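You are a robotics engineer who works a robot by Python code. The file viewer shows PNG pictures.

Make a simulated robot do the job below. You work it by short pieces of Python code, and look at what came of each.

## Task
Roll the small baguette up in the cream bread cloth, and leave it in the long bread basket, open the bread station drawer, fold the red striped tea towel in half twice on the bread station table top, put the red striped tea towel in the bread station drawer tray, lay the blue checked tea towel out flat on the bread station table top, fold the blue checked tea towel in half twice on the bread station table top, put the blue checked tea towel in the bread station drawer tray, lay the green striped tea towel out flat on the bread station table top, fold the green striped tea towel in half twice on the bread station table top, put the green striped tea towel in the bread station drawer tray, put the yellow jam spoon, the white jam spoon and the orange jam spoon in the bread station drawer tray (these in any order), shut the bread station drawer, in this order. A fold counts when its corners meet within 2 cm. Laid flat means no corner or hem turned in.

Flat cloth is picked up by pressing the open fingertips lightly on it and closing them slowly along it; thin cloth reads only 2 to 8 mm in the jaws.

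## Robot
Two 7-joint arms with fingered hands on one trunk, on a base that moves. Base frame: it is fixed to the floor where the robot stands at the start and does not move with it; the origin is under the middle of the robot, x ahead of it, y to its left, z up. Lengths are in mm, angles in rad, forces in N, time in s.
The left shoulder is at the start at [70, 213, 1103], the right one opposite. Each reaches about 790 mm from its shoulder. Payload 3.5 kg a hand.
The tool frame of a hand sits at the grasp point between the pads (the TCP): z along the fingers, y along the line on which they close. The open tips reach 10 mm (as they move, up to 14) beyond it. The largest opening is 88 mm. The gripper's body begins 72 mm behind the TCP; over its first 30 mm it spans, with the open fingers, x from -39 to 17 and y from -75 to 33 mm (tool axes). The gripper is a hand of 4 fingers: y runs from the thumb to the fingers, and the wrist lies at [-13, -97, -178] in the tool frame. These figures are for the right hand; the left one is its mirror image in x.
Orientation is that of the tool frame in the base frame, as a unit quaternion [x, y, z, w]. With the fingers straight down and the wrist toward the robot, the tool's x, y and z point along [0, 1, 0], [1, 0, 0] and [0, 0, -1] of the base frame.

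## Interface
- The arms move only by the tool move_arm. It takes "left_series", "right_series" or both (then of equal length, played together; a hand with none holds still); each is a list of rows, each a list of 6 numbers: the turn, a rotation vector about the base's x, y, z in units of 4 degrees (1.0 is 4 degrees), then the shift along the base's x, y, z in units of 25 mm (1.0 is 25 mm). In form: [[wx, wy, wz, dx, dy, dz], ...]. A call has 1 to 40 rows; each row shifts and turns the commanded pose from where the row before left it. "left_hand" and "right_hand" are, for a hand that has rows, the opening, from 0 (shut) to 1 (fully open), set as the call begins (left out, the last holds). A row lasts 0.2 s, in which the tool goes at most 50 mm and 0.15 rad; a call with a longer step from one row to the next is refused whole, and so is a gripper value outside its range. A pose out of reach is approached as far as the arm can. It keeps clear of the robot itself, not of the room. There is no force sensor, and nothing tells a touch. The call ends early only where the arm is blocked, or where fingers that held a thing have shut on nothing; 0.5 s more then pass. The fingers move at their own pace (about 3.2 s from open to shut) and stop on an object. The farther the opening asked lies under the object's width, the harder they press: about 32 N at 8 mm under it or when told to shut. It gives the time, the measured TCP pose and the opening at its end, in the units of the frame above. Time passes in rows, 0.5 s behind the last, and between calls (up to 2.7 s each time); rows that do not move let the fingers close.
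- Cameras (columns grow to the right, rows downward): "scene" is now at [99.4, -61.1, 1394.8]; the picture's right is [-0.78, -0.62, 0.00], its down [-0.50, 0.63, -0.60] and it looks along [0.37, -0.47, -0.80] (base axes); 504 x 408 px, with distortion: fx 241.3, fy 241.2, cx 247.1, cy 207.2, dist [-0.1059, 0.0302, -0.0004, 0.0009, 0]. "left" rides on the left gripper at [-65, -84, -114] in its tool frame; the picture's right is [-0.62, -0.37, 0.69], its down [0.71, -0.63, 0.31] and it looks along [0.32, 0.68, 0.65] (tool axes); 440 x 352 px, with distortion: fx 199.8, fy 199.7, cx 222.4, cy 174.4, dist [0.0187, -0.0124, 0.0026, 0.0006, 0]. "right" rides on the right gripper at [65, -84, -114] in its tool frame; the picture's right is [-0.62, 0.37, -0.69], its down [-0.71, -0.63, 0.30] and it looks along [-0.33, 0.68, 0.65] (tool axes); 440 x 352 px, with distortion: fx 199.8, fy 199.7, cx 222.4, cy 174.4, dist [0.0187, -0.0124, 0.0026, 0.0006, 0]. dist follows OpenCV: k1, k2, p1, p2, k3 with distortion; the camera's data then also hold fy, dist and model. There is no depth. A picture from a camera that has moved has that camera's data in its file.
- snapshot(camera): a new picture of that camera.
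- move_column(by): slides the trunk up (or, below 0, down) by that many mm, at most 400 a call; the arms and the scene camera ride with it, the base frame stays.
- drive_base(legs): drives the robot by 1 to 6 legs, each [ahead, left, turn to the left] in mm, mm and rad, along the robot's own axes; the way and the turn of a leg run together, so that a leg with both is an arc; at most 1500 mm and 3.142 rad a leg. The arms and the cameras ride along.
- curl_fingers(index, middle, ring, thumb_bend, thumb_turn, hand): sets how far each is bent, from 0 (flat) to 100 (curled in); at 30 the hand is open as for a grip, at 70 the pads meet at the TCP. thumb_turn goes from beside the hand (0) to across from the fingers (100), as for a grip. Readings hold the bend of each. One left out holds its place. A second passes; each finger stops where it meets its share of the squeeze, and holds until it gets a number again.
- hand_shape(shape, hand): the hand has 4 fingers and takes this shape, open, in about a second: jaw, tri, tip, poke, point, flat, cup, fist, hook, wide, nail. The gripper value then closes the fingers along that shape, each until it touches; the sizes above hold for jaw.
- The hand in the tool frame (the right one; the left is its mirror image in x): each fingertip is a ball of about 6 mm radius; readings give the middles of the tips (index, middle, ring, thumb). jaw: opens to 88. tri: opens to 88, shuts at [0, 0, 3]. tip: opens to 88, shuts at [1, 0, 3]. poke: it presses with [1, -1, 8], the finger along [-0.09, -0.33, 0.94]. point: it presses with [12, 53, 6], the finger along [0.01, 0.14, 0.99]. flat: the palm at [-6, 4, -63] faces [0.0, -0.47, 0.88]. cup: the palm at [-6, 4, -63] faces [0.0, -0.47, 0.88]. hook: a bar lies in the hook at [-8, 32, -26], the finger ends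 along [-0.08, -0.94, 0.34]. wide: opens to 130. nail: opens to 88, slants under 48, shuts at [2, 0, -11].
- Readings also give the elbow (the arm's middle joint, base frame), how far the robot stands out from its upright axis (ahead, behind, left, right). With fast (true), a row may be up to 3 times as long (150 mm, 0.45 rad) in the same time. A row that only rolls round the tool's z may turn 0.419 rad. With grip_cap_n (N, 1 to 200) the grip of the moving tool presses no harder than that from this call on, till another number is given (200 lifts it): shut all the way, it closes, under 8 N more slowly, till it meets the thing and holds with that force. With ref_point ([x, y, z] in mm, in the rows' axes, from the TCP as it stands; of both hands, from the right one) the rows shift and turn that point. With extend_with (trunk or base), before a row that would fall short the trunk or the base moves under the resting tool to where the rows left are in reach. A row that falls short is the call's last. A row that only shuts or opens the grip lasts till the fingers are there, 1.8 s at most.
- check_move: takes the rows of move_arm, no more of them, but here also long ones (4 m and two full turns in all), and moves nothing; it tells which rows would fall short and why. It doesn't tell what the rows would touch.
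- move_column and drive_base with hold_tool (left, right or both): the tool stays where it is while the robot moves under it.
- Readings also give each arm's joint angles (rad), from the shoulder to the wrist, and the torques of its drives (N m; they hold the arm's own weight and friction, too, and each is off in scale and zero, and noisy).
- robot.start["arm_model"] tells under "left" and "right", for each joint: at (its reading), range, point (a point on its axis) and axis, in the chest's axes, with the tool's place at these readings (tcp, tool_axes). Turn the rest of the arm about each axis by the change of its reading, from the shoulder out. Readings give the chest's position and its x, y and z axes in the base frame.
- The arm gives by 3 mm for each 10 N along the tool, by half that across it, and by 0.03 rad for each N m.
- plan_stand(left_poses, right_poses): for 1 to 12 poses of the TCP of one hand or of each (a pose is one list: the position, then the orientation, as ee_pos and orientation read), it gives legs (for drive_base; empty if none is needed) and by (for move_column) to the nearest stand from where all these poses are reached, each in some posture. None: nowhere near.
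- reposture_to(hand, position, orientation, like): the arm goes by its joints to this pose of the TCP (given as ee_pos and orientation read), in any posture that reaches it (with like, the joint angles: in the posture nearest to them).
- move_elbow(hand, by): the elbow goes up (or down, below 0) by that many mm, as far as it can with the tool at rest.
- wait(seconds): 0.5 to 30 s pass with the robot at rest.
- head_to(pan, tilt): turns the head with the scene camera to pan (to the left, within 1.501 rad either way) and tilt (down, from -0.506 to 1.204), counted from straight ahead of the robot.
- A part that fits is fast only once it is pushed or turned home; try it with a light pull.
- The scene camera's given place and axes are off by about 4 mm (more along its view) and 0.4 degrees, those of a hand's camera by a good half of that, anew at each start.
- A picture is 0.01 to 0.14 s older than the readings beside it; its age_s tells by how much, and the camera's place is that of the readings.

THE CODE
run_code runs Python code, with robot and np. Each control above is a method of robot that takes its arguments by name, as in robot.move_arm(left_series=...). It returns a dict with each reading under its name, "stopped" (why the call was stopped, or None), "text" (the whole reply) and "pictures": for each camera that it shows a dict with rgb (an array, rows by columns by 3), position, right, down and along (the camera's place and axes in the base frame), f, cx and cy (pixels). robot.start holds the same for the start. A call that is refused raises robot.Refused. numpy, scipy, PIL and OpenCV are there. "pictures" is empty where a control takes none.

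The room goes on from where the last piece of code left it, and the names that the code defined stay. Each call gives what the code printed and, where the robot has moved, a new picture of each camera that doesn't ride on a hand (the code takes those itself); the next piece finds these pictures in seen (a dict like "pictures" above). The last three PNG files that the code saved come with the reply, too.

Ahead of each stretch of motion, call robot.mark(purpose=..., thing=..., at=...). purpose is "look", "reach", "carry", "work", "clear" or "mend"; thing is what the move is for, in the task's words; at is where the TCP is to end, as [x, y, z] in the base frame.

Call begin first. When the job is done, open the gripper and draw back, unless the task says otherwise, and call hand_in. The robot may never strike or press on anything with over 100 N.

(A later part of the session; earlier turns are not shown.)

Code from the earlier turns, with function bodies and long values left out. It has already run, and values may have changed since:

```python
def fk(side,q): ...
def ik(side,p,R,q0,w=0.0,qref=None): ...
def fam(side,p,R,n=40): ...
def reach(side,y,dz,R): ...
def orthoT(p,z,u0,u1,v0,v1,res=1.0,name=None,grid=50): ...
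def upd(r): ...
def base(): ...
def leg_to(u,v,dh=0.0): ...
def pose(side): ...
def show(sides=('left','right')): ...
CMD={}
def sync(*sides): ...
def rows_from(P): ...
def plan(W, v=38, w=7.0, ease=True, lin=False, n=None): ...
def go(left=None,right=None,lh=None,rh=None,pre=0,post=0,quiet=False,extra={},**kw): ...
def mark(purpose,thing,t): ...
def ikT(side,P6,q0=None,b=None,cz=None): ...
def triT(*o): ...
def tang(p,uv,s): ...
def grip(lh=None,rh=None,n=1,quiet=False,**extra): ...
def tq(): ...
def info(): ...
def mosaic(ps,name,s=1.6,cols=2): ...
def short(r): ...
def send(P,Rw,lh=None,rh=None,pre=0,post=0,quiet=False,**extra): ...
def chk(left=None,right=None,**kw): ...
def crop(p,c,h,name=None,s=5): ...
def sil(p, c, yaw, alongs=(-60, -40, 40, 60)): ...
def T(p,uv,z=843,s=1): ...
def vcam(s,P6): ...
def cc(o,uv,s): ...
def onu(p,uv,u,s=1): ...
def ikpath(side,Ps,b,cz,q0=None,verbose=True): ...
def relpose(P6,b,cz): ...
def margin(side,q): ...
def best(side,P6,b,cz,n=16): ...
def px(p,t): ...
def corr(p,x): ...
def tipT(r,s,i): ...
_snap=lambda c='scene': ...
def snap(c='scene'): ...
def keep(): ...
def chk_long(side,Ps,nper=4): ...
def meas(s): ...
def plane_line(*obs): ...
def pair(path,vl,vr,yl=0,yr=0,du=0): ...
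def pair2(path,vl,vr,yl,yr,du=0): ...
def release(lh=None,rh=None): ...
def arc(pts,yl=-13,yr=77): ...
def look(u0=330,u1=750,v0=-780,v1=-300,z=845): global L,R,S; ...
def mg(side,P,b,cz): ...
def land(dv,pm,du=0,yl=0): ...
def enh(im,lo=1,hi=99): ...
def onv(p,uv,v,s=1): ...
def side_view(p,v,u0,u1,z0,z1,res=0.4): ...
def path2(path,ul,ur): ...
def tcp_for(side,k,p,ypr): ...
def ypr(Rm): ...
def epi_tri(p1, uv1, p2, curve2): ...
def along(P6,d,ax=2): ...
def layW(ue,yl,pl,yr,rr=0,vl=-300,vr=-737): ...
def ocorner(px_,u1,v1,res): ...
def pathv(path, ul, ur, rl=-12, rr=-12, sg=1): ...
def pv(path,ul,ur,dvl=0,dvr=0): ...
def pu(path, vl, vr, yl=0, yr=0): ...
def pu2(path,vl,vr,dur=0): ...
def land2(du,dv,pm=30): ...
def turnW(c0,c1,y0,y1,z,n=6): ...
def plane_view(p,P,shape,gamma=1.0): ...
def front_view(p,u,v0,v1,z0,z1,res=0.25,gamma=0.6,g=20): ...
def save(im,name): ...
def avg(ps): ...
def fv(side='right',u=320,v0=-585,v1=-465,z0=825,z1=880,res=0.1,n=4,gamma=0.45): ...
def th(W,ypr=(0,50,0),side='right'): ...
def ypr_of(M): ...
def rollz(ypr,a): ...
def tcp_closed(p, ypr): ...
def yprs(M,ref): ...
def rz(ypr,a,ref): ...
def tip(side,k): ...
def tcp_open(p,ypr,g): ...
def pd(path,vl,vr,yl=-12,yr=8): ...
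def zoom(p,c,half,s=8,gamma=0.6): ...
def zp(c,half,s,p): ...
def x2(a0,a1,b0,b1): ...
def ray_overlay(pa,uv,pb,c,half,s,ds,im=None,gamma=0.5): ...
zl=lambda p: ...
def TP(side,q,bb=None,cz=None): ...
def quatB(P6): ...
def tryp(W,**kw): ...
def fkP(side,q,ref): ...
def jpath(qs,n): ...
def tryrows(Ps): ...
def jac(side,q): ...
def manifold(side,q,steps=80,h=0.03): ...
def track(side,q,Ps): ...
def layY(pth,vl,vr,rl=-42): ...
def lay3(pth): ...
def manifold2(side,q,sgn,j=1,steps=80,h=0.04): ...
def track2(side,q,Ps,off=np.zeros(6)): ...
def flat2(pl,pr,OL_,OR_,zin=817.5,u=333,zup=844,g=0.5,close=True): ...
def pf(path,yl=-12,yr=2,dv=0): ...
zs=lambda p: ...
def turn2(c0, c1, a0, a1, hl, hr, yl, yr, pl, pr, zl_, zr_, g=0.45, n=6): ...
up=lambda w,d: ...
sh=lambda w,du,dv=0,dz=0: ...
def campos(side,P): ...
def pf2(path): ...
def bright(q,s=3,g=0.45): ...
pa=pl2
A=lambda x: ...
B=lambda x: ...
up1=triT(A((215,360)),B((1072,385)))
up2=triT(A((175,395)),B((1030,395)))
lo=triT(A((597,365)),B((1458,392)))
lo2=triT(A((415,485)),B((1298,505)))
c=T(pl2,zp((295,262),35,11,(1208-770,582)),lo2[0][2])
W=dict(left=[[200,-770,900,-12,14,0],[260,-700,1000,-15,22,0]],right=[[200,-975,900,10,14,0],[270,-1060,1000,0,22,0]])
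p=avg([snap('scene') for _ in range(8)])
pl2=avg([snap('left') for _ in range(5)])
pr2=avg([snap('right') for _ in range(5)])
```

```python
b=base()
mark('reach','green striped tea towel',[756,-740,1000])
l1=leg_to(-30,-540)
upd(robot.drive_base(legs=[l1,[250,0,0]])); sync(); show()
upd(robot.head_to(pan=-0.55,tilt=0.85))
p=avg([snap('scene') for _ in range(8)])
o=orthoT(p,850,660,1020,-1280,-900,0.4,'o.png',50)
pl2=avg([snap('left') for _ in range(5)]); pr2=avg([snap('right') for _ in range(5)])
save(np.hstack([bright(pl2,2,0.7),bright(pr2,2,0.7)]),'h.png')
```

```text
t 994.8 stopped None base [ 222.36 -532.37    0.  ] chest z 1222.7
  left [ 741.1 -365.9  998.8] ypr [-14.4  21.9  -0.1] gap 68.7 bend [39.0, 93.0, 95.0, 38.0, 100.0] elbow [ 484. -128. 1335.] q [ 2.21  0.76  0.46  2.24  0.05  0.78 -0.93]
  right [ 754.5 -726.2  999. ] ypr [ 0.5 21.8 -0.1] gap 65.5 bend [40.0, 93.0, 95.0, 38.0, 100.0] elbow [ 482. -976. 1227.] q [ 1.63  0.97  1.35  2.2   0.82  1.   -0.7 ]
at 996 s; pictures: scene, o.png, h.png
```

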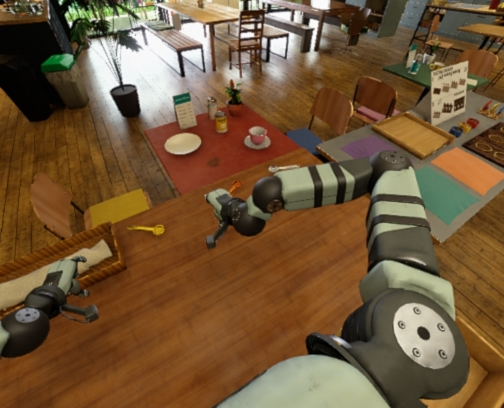

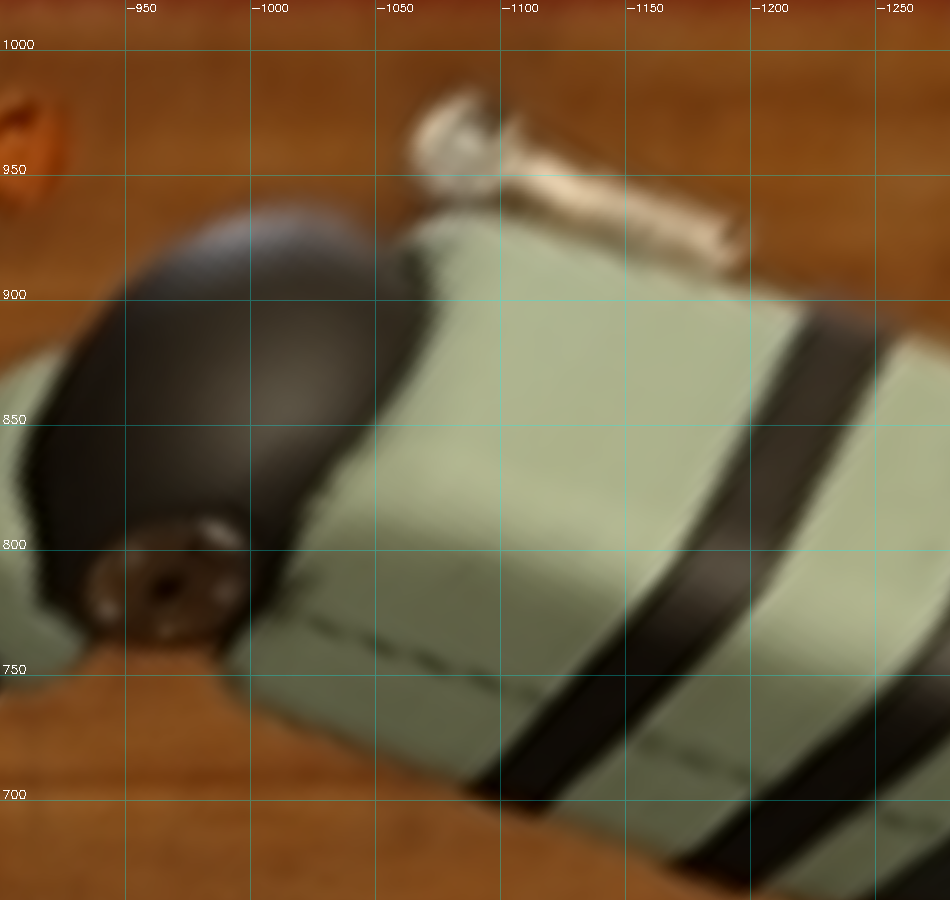

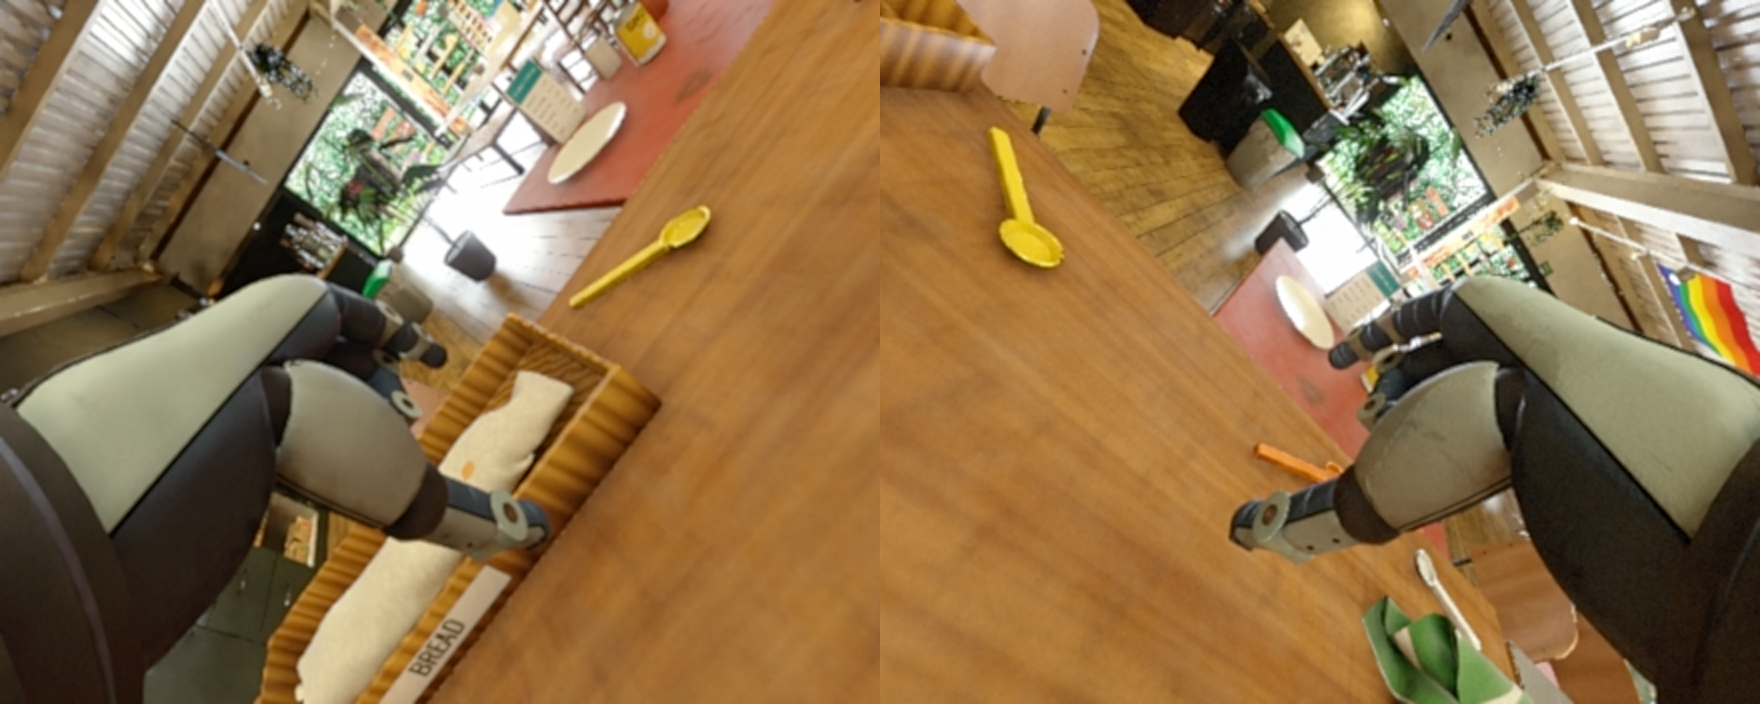

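```python
W=dict(right=[[770,-860,965,-25,20,0],[785,-935,935,-38,18,0]])
if chk(**W,v=35,w=7):
    mark('reach','green striped tea towel',W['right'][-1])
    go(**W,v=35,w=7,rh=0.45)
pr2=avg([snap('right') for _ in range(6)])
save(bright(pr2,3,0.7),'h.png')
p=avg([snap('scene') for _ in range(8)])
o=orthoT(pr2,846,660,1020,-1280,-900,0.4,'o.png',50)
```

```text
8 rows: every row is in reach
t 998.1 stopped None base [ 222.36 -532.37    0.  ] chest z 1223.6
  right [ 783.6 -934.9  935.5] ypr [-38.1  18.    0.1] gap 39.1 bend [52.0, 93.0, 95.0, 53.0, 100.0] elbow [ 464. -990. 1210.] q [ 1.53  1.05  1.31  1.75  0.96  1.   -0.4 ]
   err right [-1.4  0.1  0.5 -0.1  0.   0.1]
at 998 s; pictures: scene, h.png, o.png
```

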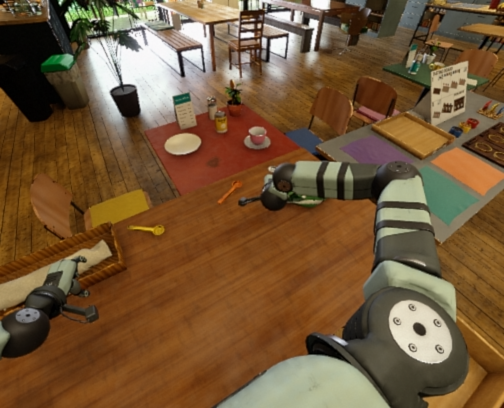

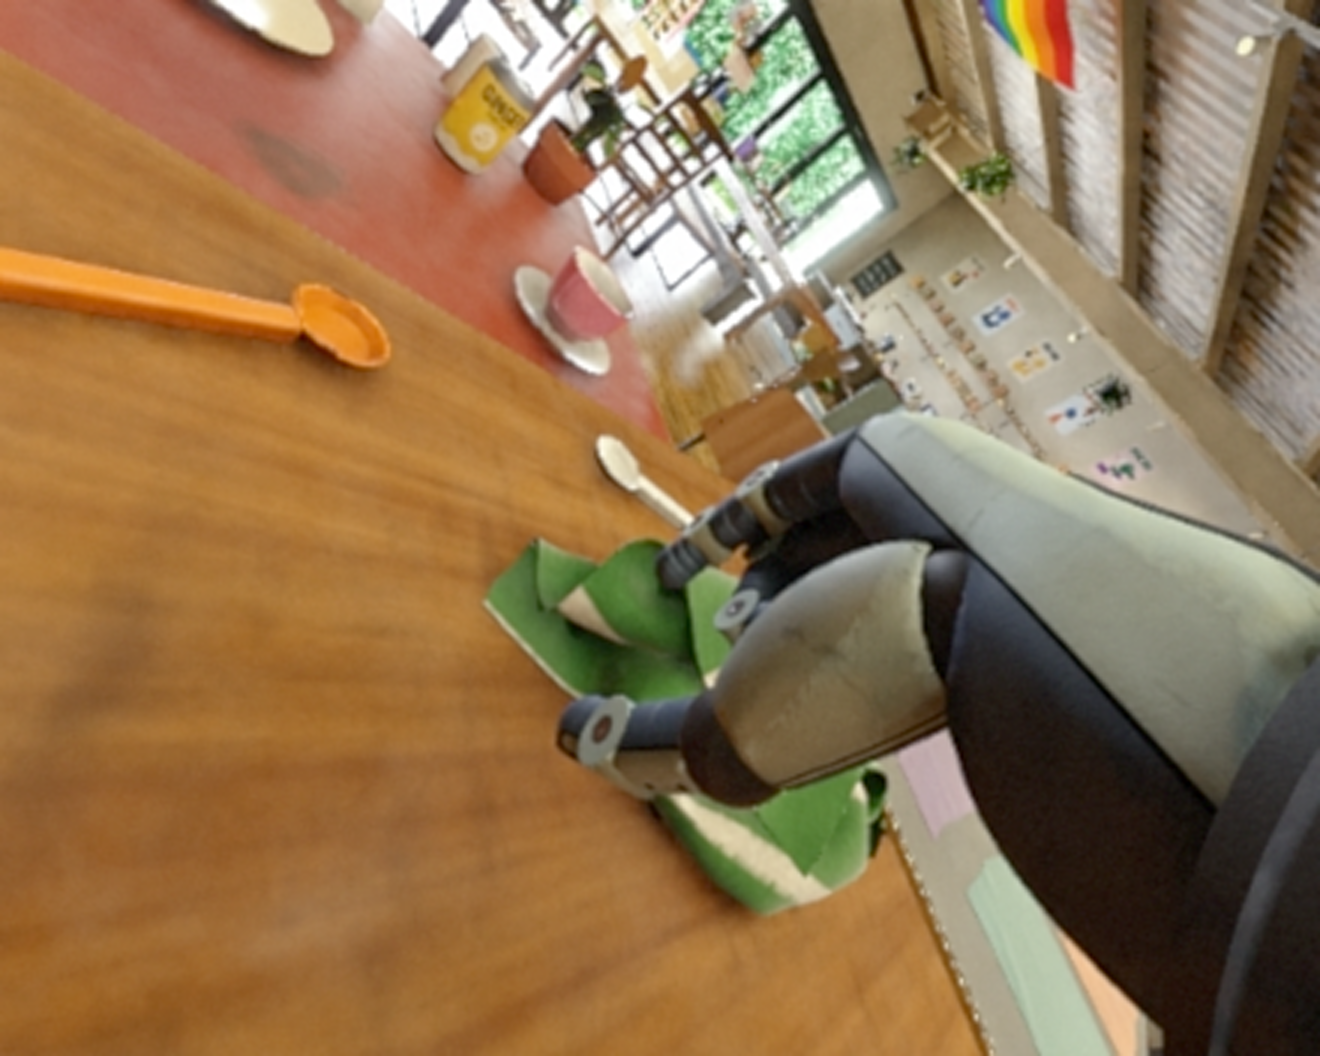

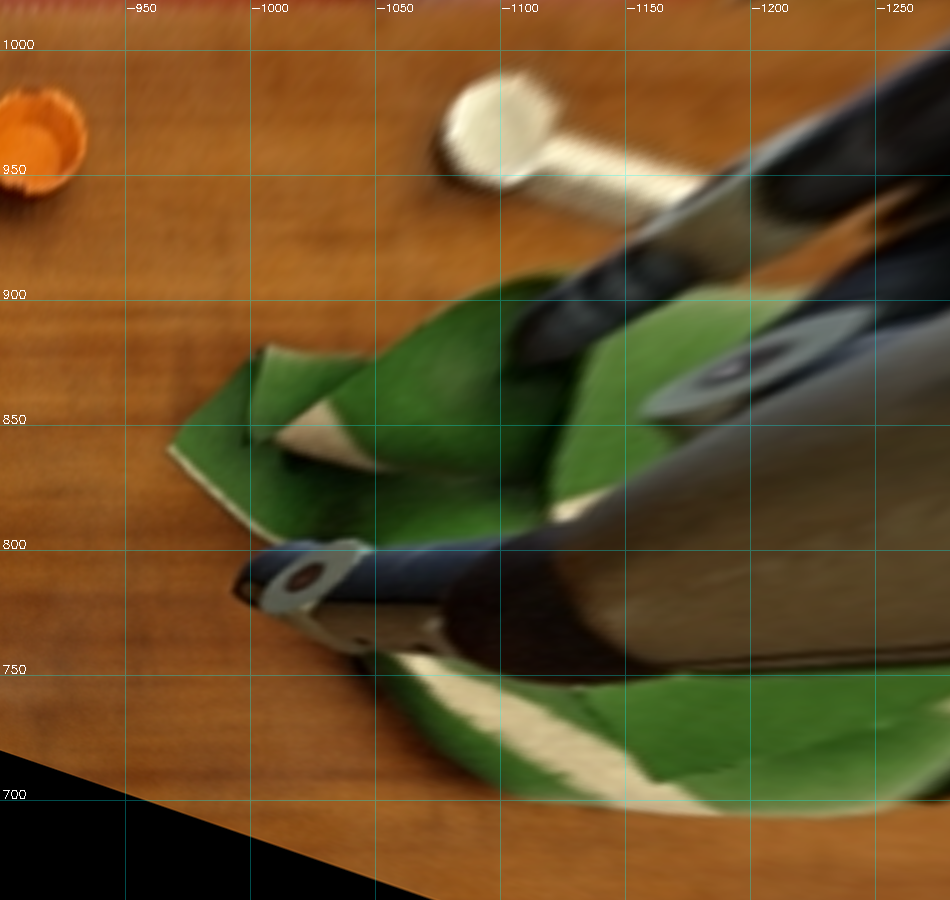

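```python
print(T(pr2,(485/3,603/3),844),T(pr2,(575/3,695/3),844),T(pr2,(537/3,545/3),844))
g=0.6
P0=[833,-997]
W1=[tcp_open([826,-982,885],(-20,30,0),g),tcp_open([*P0,858],(-15,34,0),g),tcp_open([*P0,846],(-15,34,0),g)]
W2=[tcp_open([818,-955,846],(-10,32,0),g),tcp_open([790,-895,846],(-2,30,0),g)]
if chk(right=W1+W2,v=16,w=6):
    mark('reach','green striped tea towel',W1[-1])
    go(right=W1[:2],v=20,w=7,rh=g,quiet=True)
    pr2=avg([snap('right') for _ in range(5)])
    save(zoom(pr2,(180,230),90,5,0.7),'h.png')
    o=orthoT(pr2,845,770,910,-1080,-930,0.2,'o.png',20)
    print(tip('right',3),tip('right',0))
```

```text
[ 841.3 -970.   844. ] [  804. -1012.   844.] [  878.5 -1007.1   844. ]
17 rows: every row is in reach
[ 832.42 -997.33  858.79] [  883.52 -1011.71   894.72]
at 1000 s; pictures: scene, h.png, o.png
```

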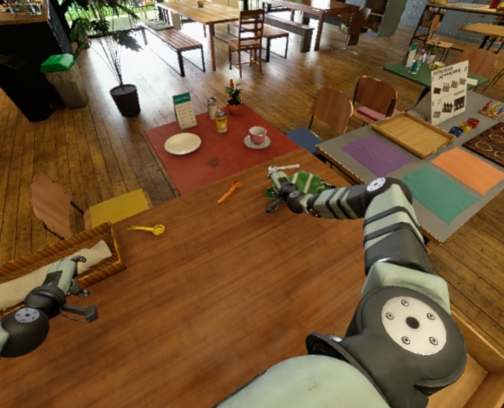

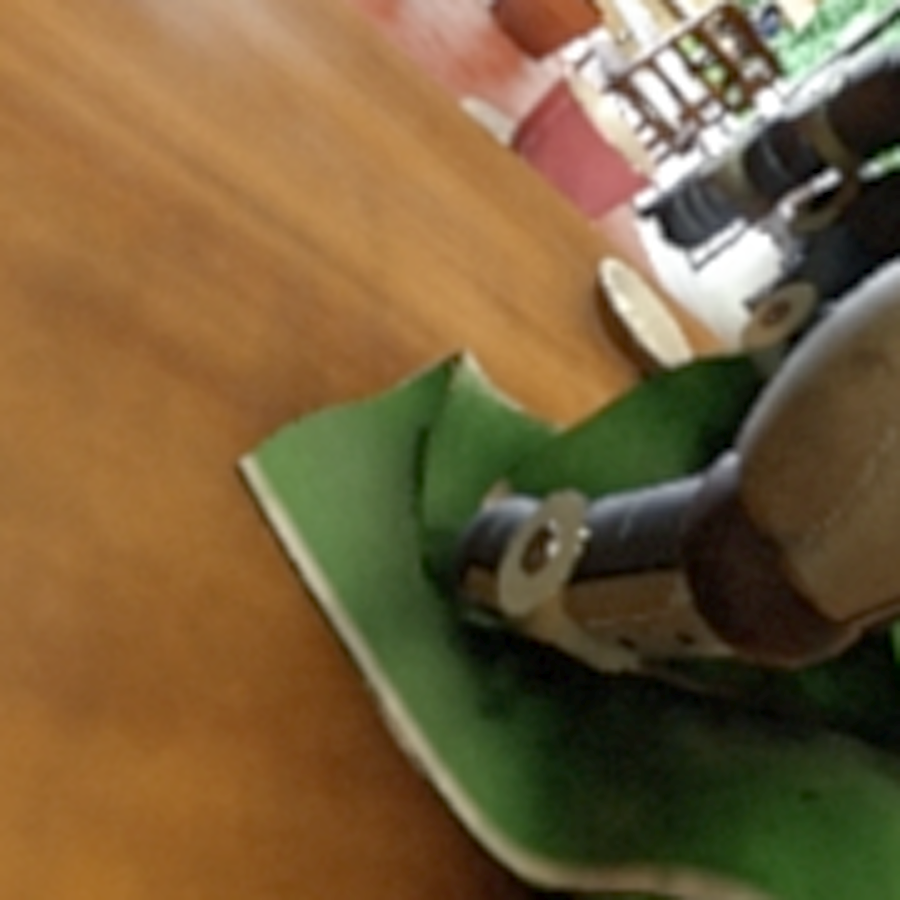

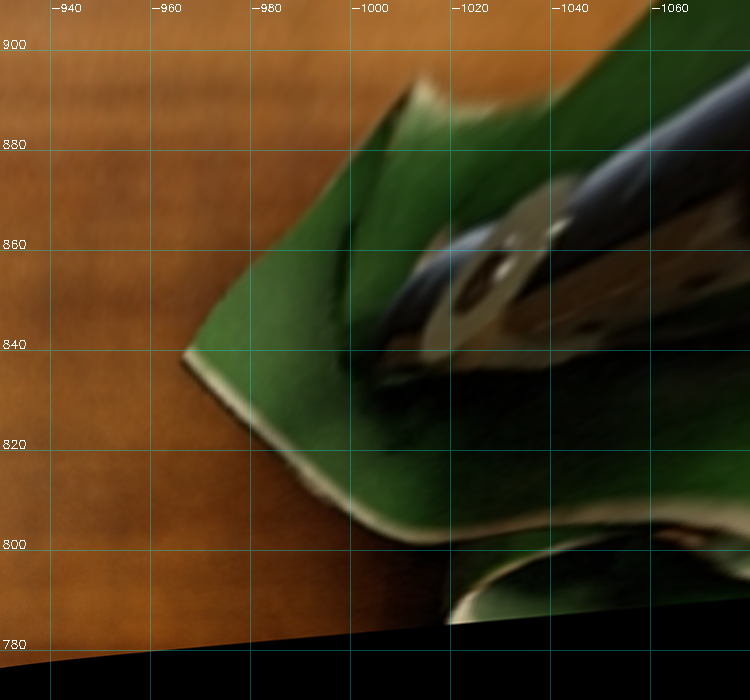

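```python
W1=[tcp_open([830,-992,854],(-15,34,0),g),tcp_open([830,-992,846],(-15,34,0),g)]
W2=[tcp_open([815,-952,846],(-10,32,0),g),tcp_open([785,-890,846],(-2,30,0),g)]
go(right=W1,v=8,quiet=True); print(tip('right',3),meas('right')-CMD['right'])
mark('work','green striped tea towel',W2[-1])
go(right=W2,v=16,w=5)
print(tip('right',3))
pr2=avg([snap('right') for _ in range(5)])
save(bright(pr2,3,0.7),'h.png')
p=avg([snap('scene') for _ in range(6)])
o=orthoT(p,850,620,1020,-1280,-800,0.5,'o.png',50)
```

```text
[ 829.63 -992.32  848.91] [-2.21  0.21  2.51 -0.36  0.26  0.19]
t 1003.4 stopped None base [ 222.36 -532.37    0.  ] chest z 1221.9
  right [ 810.4 -890.9  867.4] ypr [-2.1 30.2  0.3] gap 52.5 bend [46.0, 93.0, 95.0, 46.0, 99.0] elbow [ 455. -991. 1180.] q [ 1.44  1.04  0.77  1.59 -0.5   0.56 -1.41]
   err right [-1.4  0.   3.  -0.1  0.2  0.3]
[ 783.14 -889.09  849.44]
at 1004 s; pictures: scene, h.png, o.png
```

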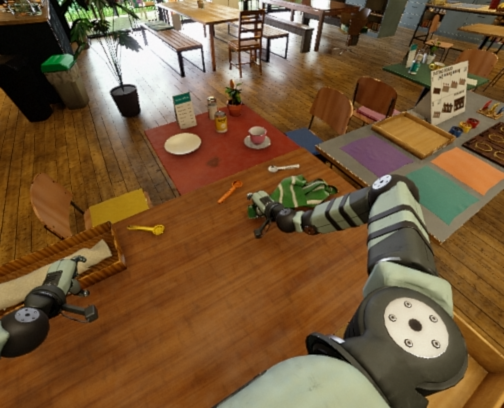

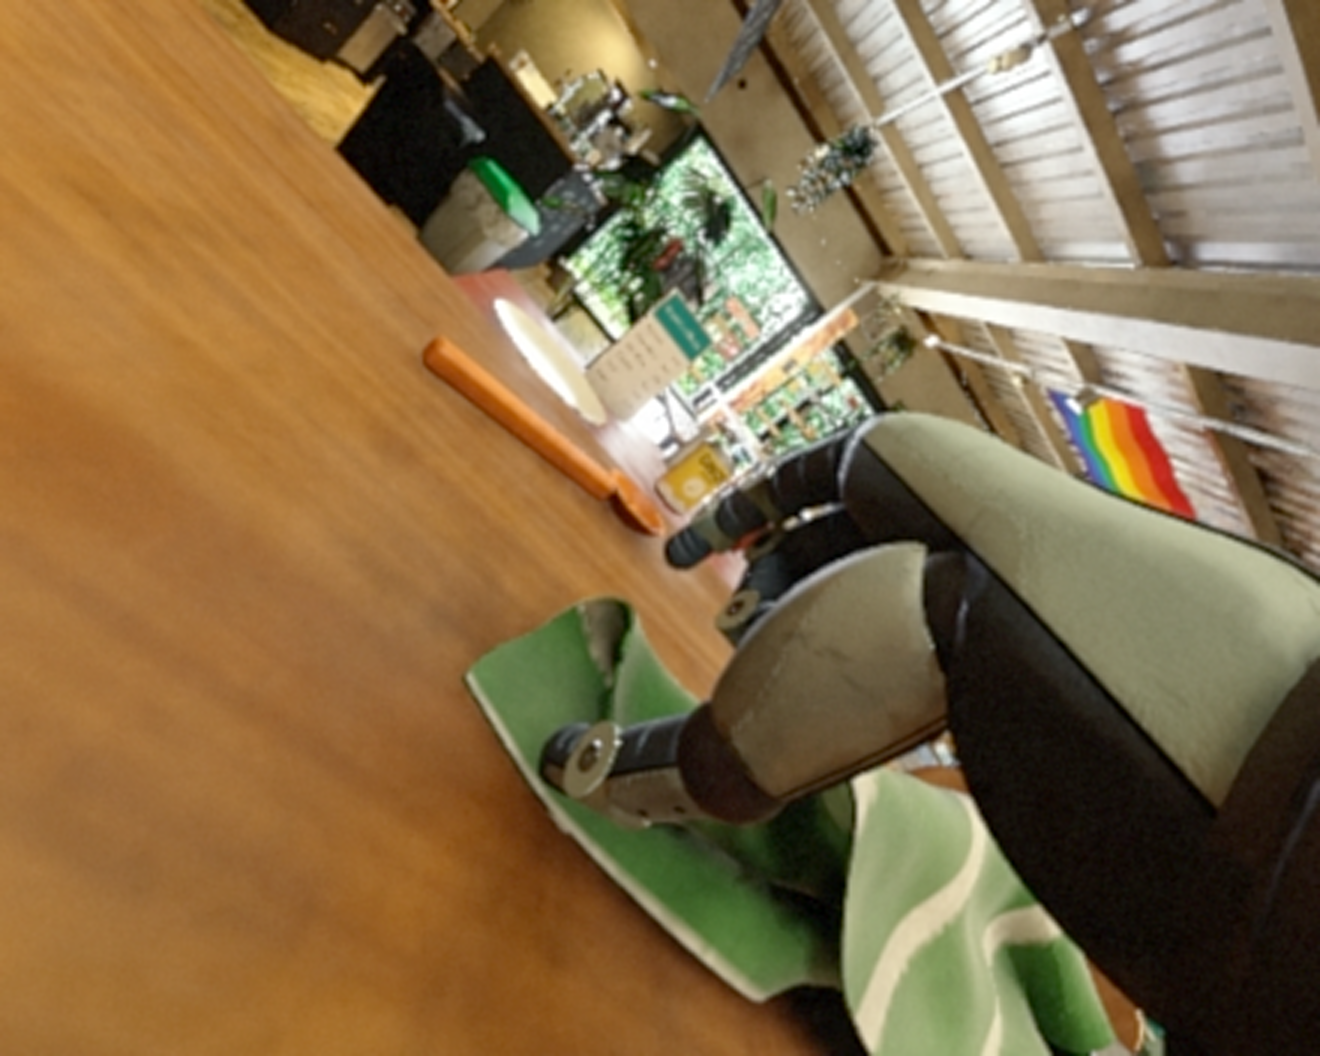

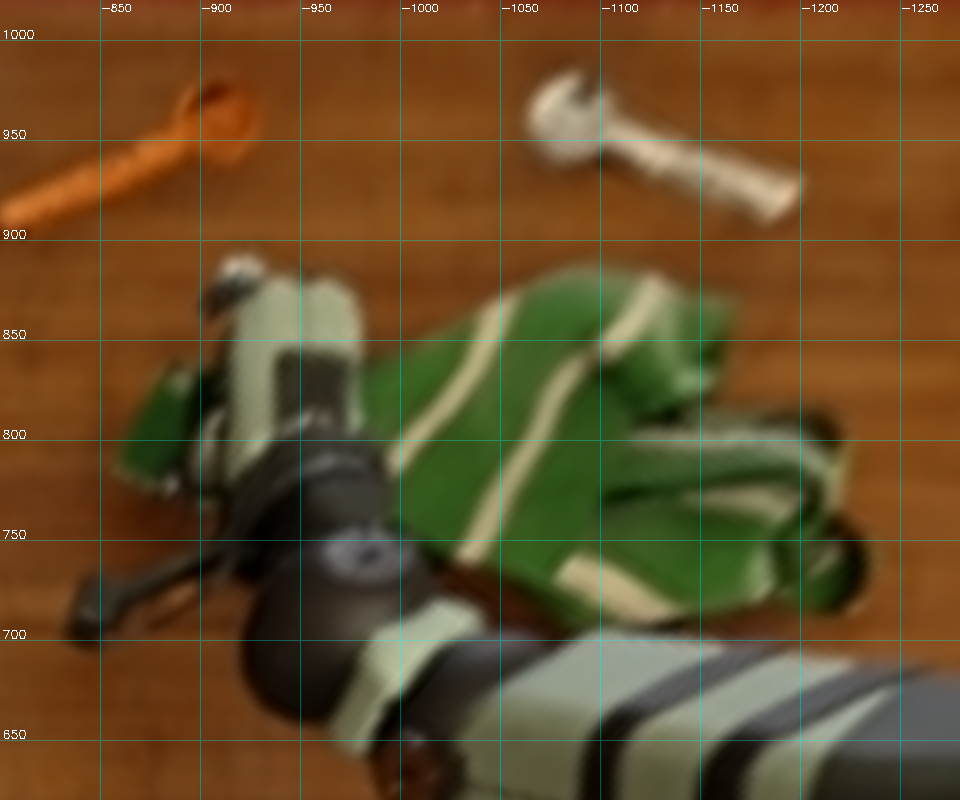

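```python
mark('work','green striped tea towel',[375,-640,868])
go(right=[tcp_open([762,-845,846],(2,28,0),g)],v=16,w=5,quiet=True)
cmd_before=CMD['right'].copy(); b0=base()
upd(robot.drive_base(legs=[leg_to(b0[0]-290,-536)])); sync('left'); b1=base()
CMD['right']=cmd_before+np.r_[b1[0]-b0[0],b1[1]-b0[1],0,np.degrees(b1[2]-b0[2]),0,0]
show(); print(tip('right',3),meas('right')-CMD['right'])
upd(robot.head_to(pan=0,tilt=0.95))
pr2=avg([snap('right') for _ in range(5)])
save(bright(pr2,3,0.7),'h.png')
p=avg([snap('scene') for _ in range(6)])
o=orthoT(p,850,330,1020,-1280,-600,0.8,'o.png',50)
```

```text
t 1007.8 stopped None base [ -65.56 -540.35    0.  ] chest z 1223.2
  left [ 451.3 -369.5  999.8] ypr [-14.4  22.1  -0.1] gap 68.7 bend [39.0, 93.0, 95.0, 38.0, 100.0] elbow [ 198. -133. 1335.] q [ 2.2   0.76  0.46  2.23  0.04  0.77 -0.93]
  right [ 500.3 -847.   865.8] ypr [ 2.  28.1  0.1] gap 52.1 bend [46.0, 93.0, 95.0, 46.0, 100.0] elbow [ 169. -996. 1180.] q [ 1.44  1.04  0.78  1.73 -0.5   0.62 -1.5 ]
[ 472.55 -847.4   848.08] [-1.22  5.    2.38 -0.1   0.06  0.13]
at 1009 s; pictures: scene, h.png, o.png
```

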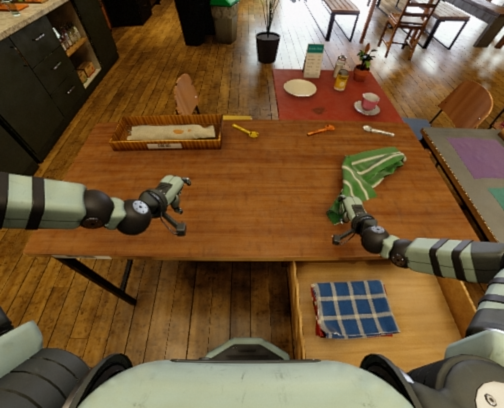

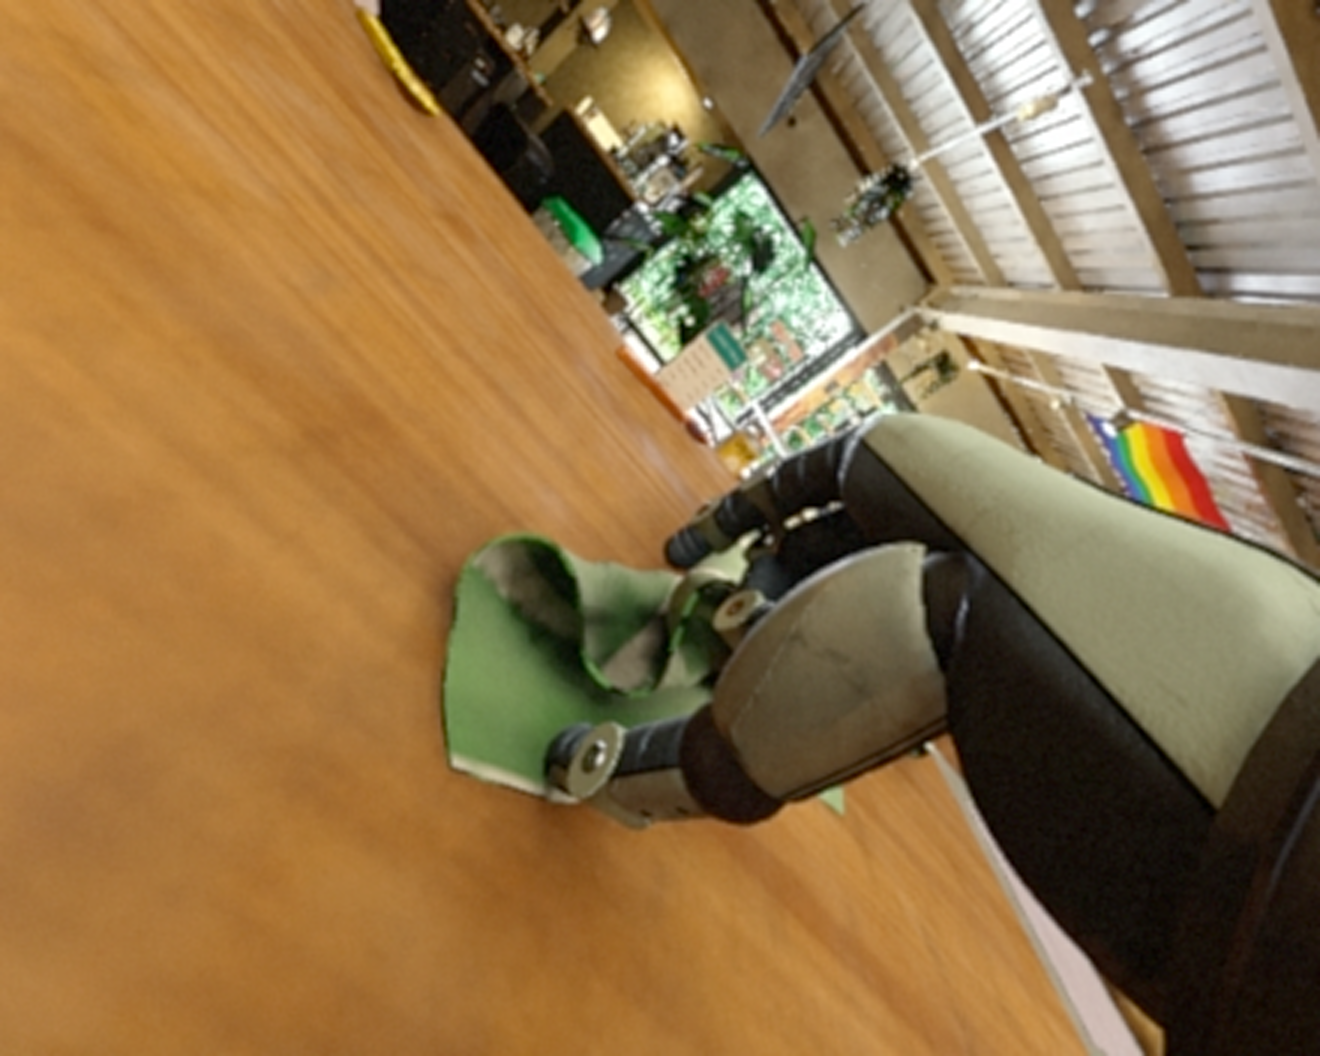

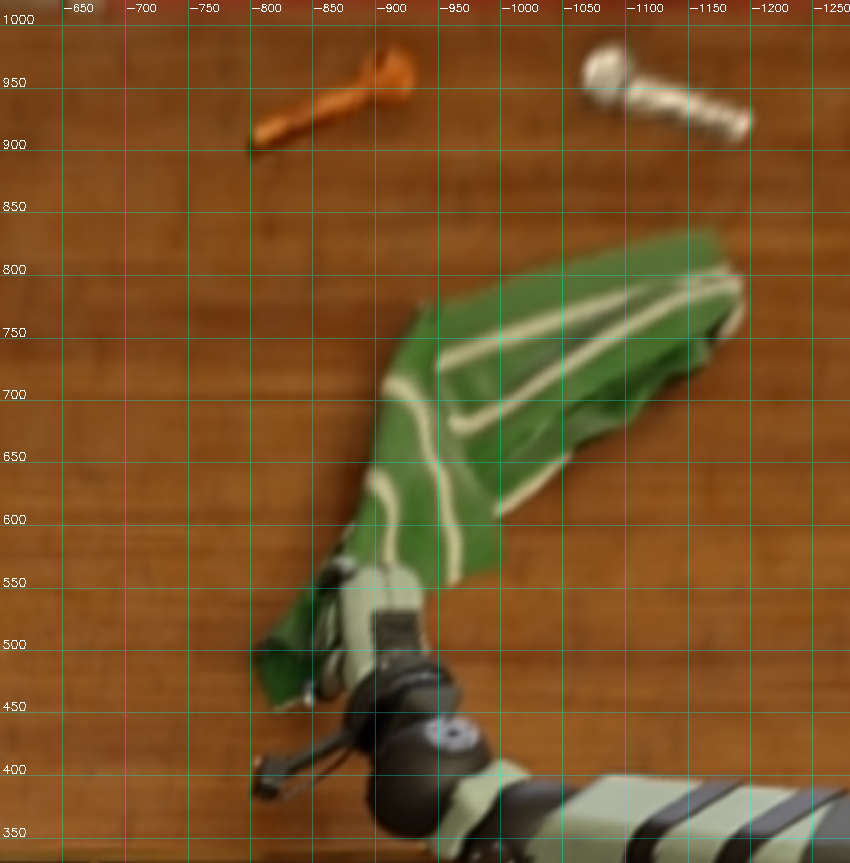

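```python
m=meas('right'); CMD['right'][0]=m[0]+1.3; CMD['right'][1]=m[1]
Wr=[tcp_open([455,-780,846],(2,26,0),g),tcp_open([425,-690,846],(4,22,0),g),tcp_open([392,-640,846],(6,20,0),g)]
if chk(right=Wr,v=16,w=5):
    go(right=Wr,v=16,w=5)
    print(tip('right',3))
    pr2=avg([snap('right') for _ in range(5)])
    p=avg([snap('scene') for _ in range(6)])
    o=orthoT(p,850,330,900,-1200,-520,0.8,'o.png',50)
    o=orthoT(pr2,845,340,480,-700,-560,0.2,'o2.png',20)
    save(bright(pr2,2,0.7),'h.png')
```

```text
16 rows: every row is in reach
t 1013.4 stopped None base [ -65.66 -540.37    0.  ] chest z 1222.9
  right [ 420.8 -637.8  862.1] ypr [ 5.7 20.1  0. ] gap 51.9 bend [46.0, 93.0, 95.0, 47.0, 99.0] elbow [ 243. -914. 1150.] q [ 1.34  0.66  0.93  2.04 -0.32  1.22 -1.44]
   err right [-0.7 -0.9  2.7 -0.3  0.1  0. ]
[ 390.96 -640.17  848.37]
at 1014 s; pictures: scene, o.png, o2.png, h.png
```

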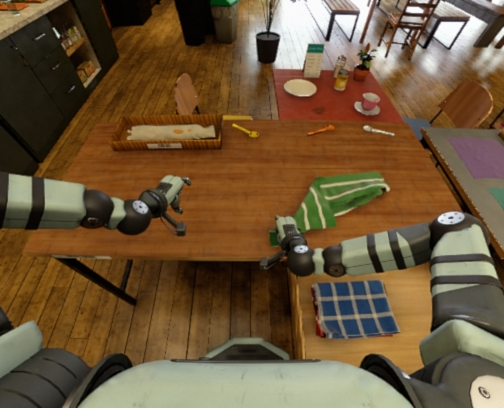

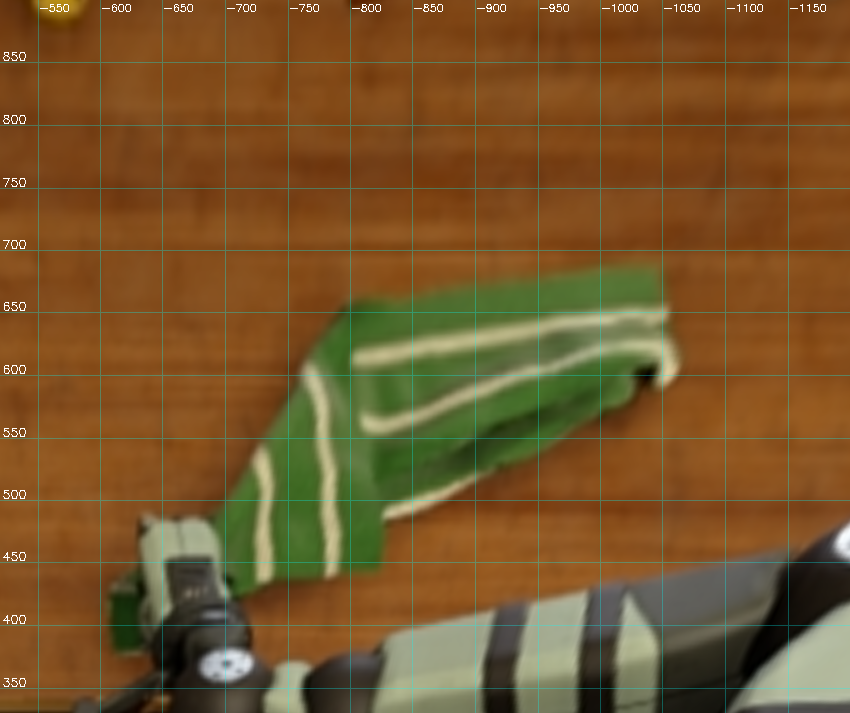

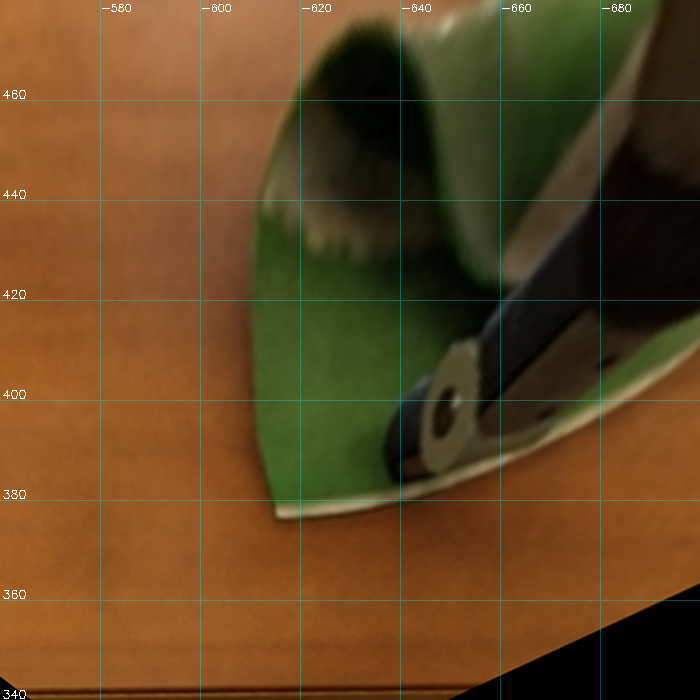

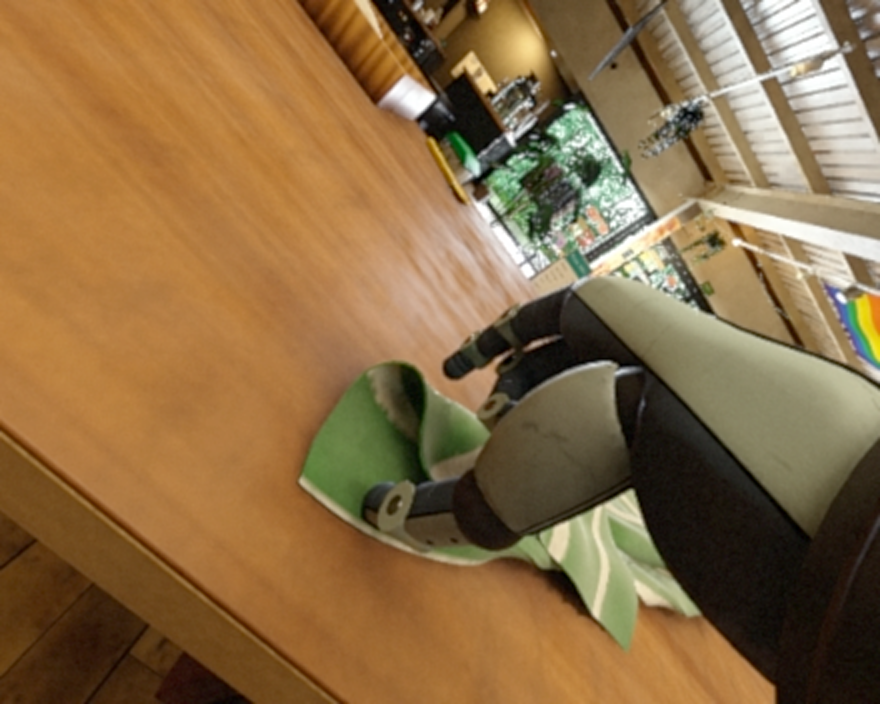

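```python
O=(6,20,0)
Wr=[tcp_open([393,-640,858],O,g),tcp_open([409,-633,858],O,g),tcp_open([410,-633,846],O,g),tcp_open([380,-606,846],(6,18,0),g),tcp_open([347,-585,846],(6,16,0),g)]
if chk(right=Wr,v=11,w=5):
    go(right=Wr[:3],v=9,w=5,quiet=True)
    print(tip('right',3))
    go(right=Wr[3:],v=12,w=5)
    print(tip('right',3))
    pr2=avg([snap('right') for _ in range(5)])
    p=avg([snap('scene') for _ in range(6)])
    o=orthoT(p,850,300,800,-1150,-520,0.7,'o.png',50)
    o=orthoT(pr2,844,290,430,-660,-520,0.2,'o2.png',20)
    save(bright(pr2,2,0.7),'h.png')
```

```text
12 rows: every row is in reach
[ 408.53 -633.13  848.33]
t 1017.5 stopped None base [ -65.66 -540.37    0.  ] chest z 1222.9
  right [ 375.6 -582.2  859.4] ypr [ 6.  15.9  0.2] gap 53.8 bend [46.0, 93.0, 95.0, 45.0, 99.0] elbow [ 241. -888. 1106.] q [ 1.15  0.57  1.19  2.09 -0.07  1.4  -1.38]
   err right [-1.7 -0.4  2.1 -0.  -0.1  0.2]
[ 342.09 -584.42  848.47]
at 1018 s; pictures: scene, o.png, o2.png, h.png
```

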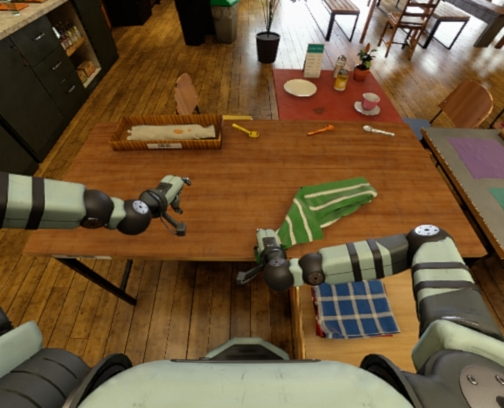

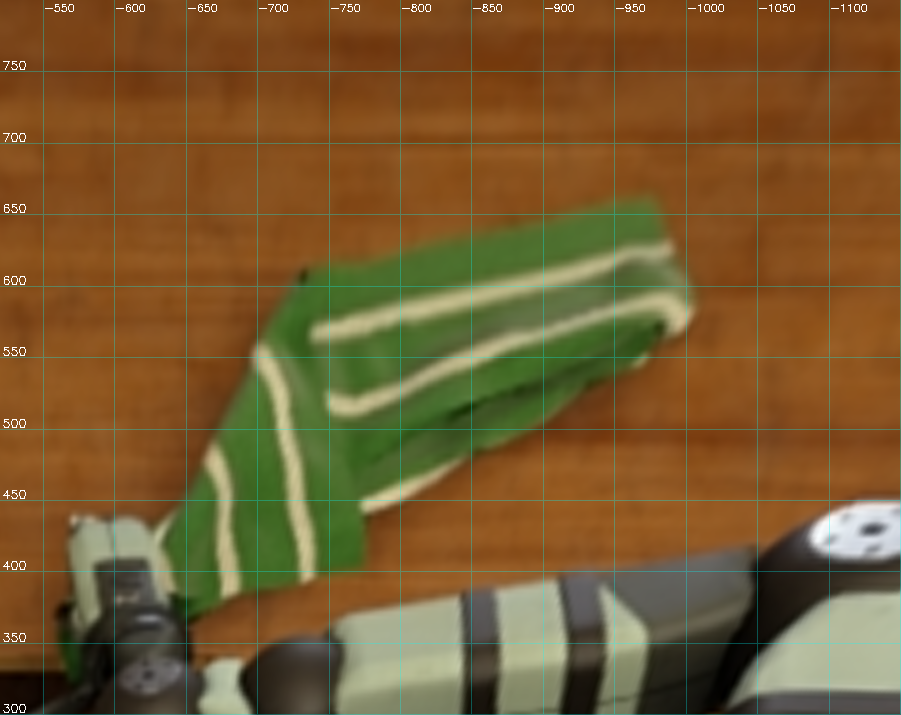

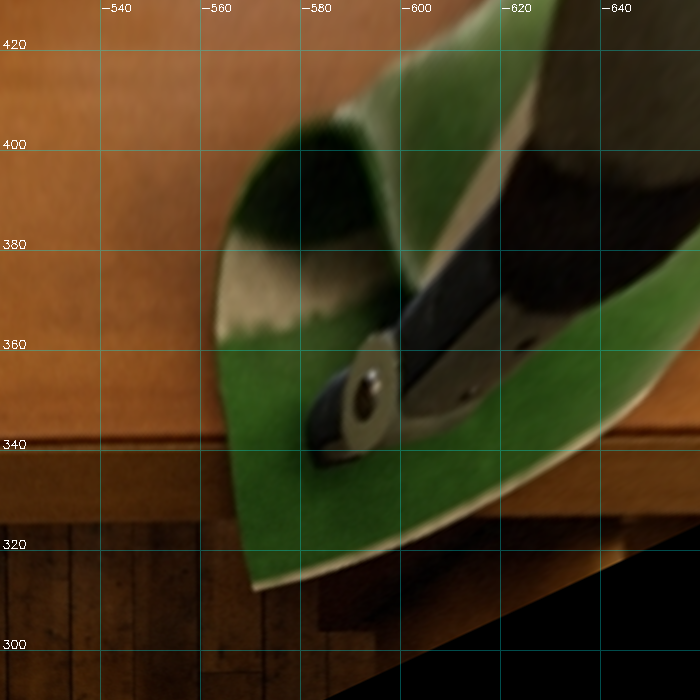

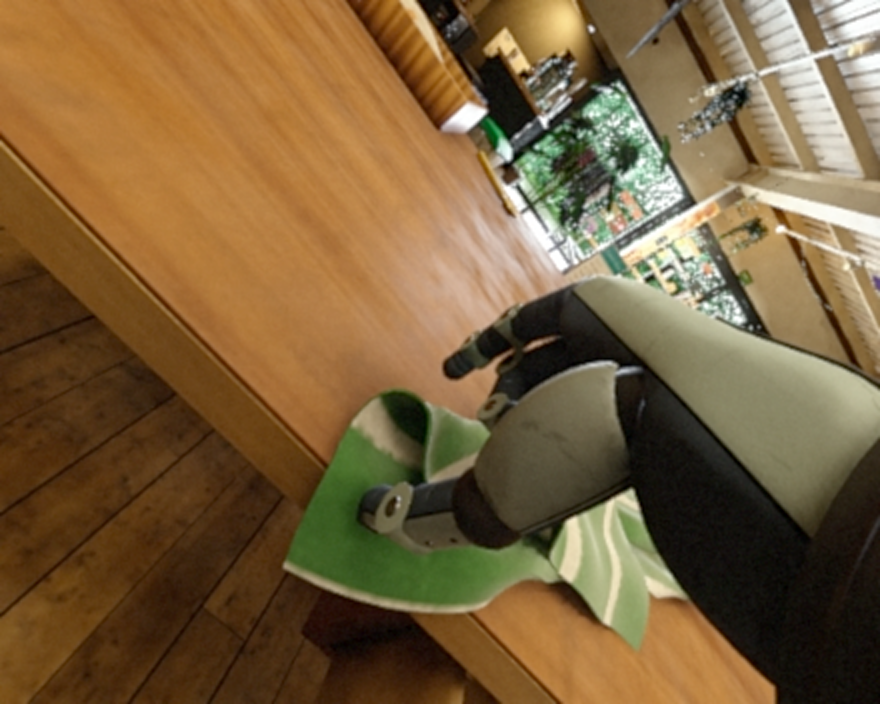

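```python
OLg=(-16,48,0)
W=dict(left=[[445,-390,990,-15,24,0],[425,-460,950,-16,28,0],[400,-560,905,-16,32,0]],
       right=[[378,-584,885,6,17,0],[450,-760,940,2,20,0],[560,-990,945,0,20,0]])
if chk(**W,v=40,w=7):
    mark('reach','green striped tea towel',[335,-585,850])
    go(**W,v=40,w=7,lh=0.5,quiet=True)
    upd(robot.drive_base(legs=[leg_to(-160,-540)])); sync(); show()
    pr2=avg([snap('right') for _ in range(5)])
    save(bright(pr2,3,0.7),'h.png')
    o=orthoT(pr2,850,440,700,-1060,-760,0.3,'o2.png',50)
    p=avg([snap('scene') for _ in range(6)])
    o=orthoT(p,846,280,800,-1150,-520,0.7,'o.png',50)
```

```text
14 rows: every row is in reach
t 1023.2 stopped None base [-161.95 -538.31    0.01] chest z 1222.9
  left [ 305.9 -560.4  904.8] ypr [-16.   31.9   0. ] gap 43.3 bend [50.0, 93.0, 95.0, 50.0, 100.0] elbow [ 204. -315. 1217.] q [ 1.63  0.09  0.56  2.02 -0.54  1.44 -1.18]
  right [ 462.8 -992.7  946.6] ypr [-0.1 19.9  0.2] gap 52.3 bend [46.0, 93.0, 95.0, 46.0, 100.0] elbow [   26. -1016.  1153.] q [ 0.92  1.18  2.11  1.35  0.43  0.19 -1.7 ]
at 1023 s; pictures: scene, h.png, o2.png, o.png
```

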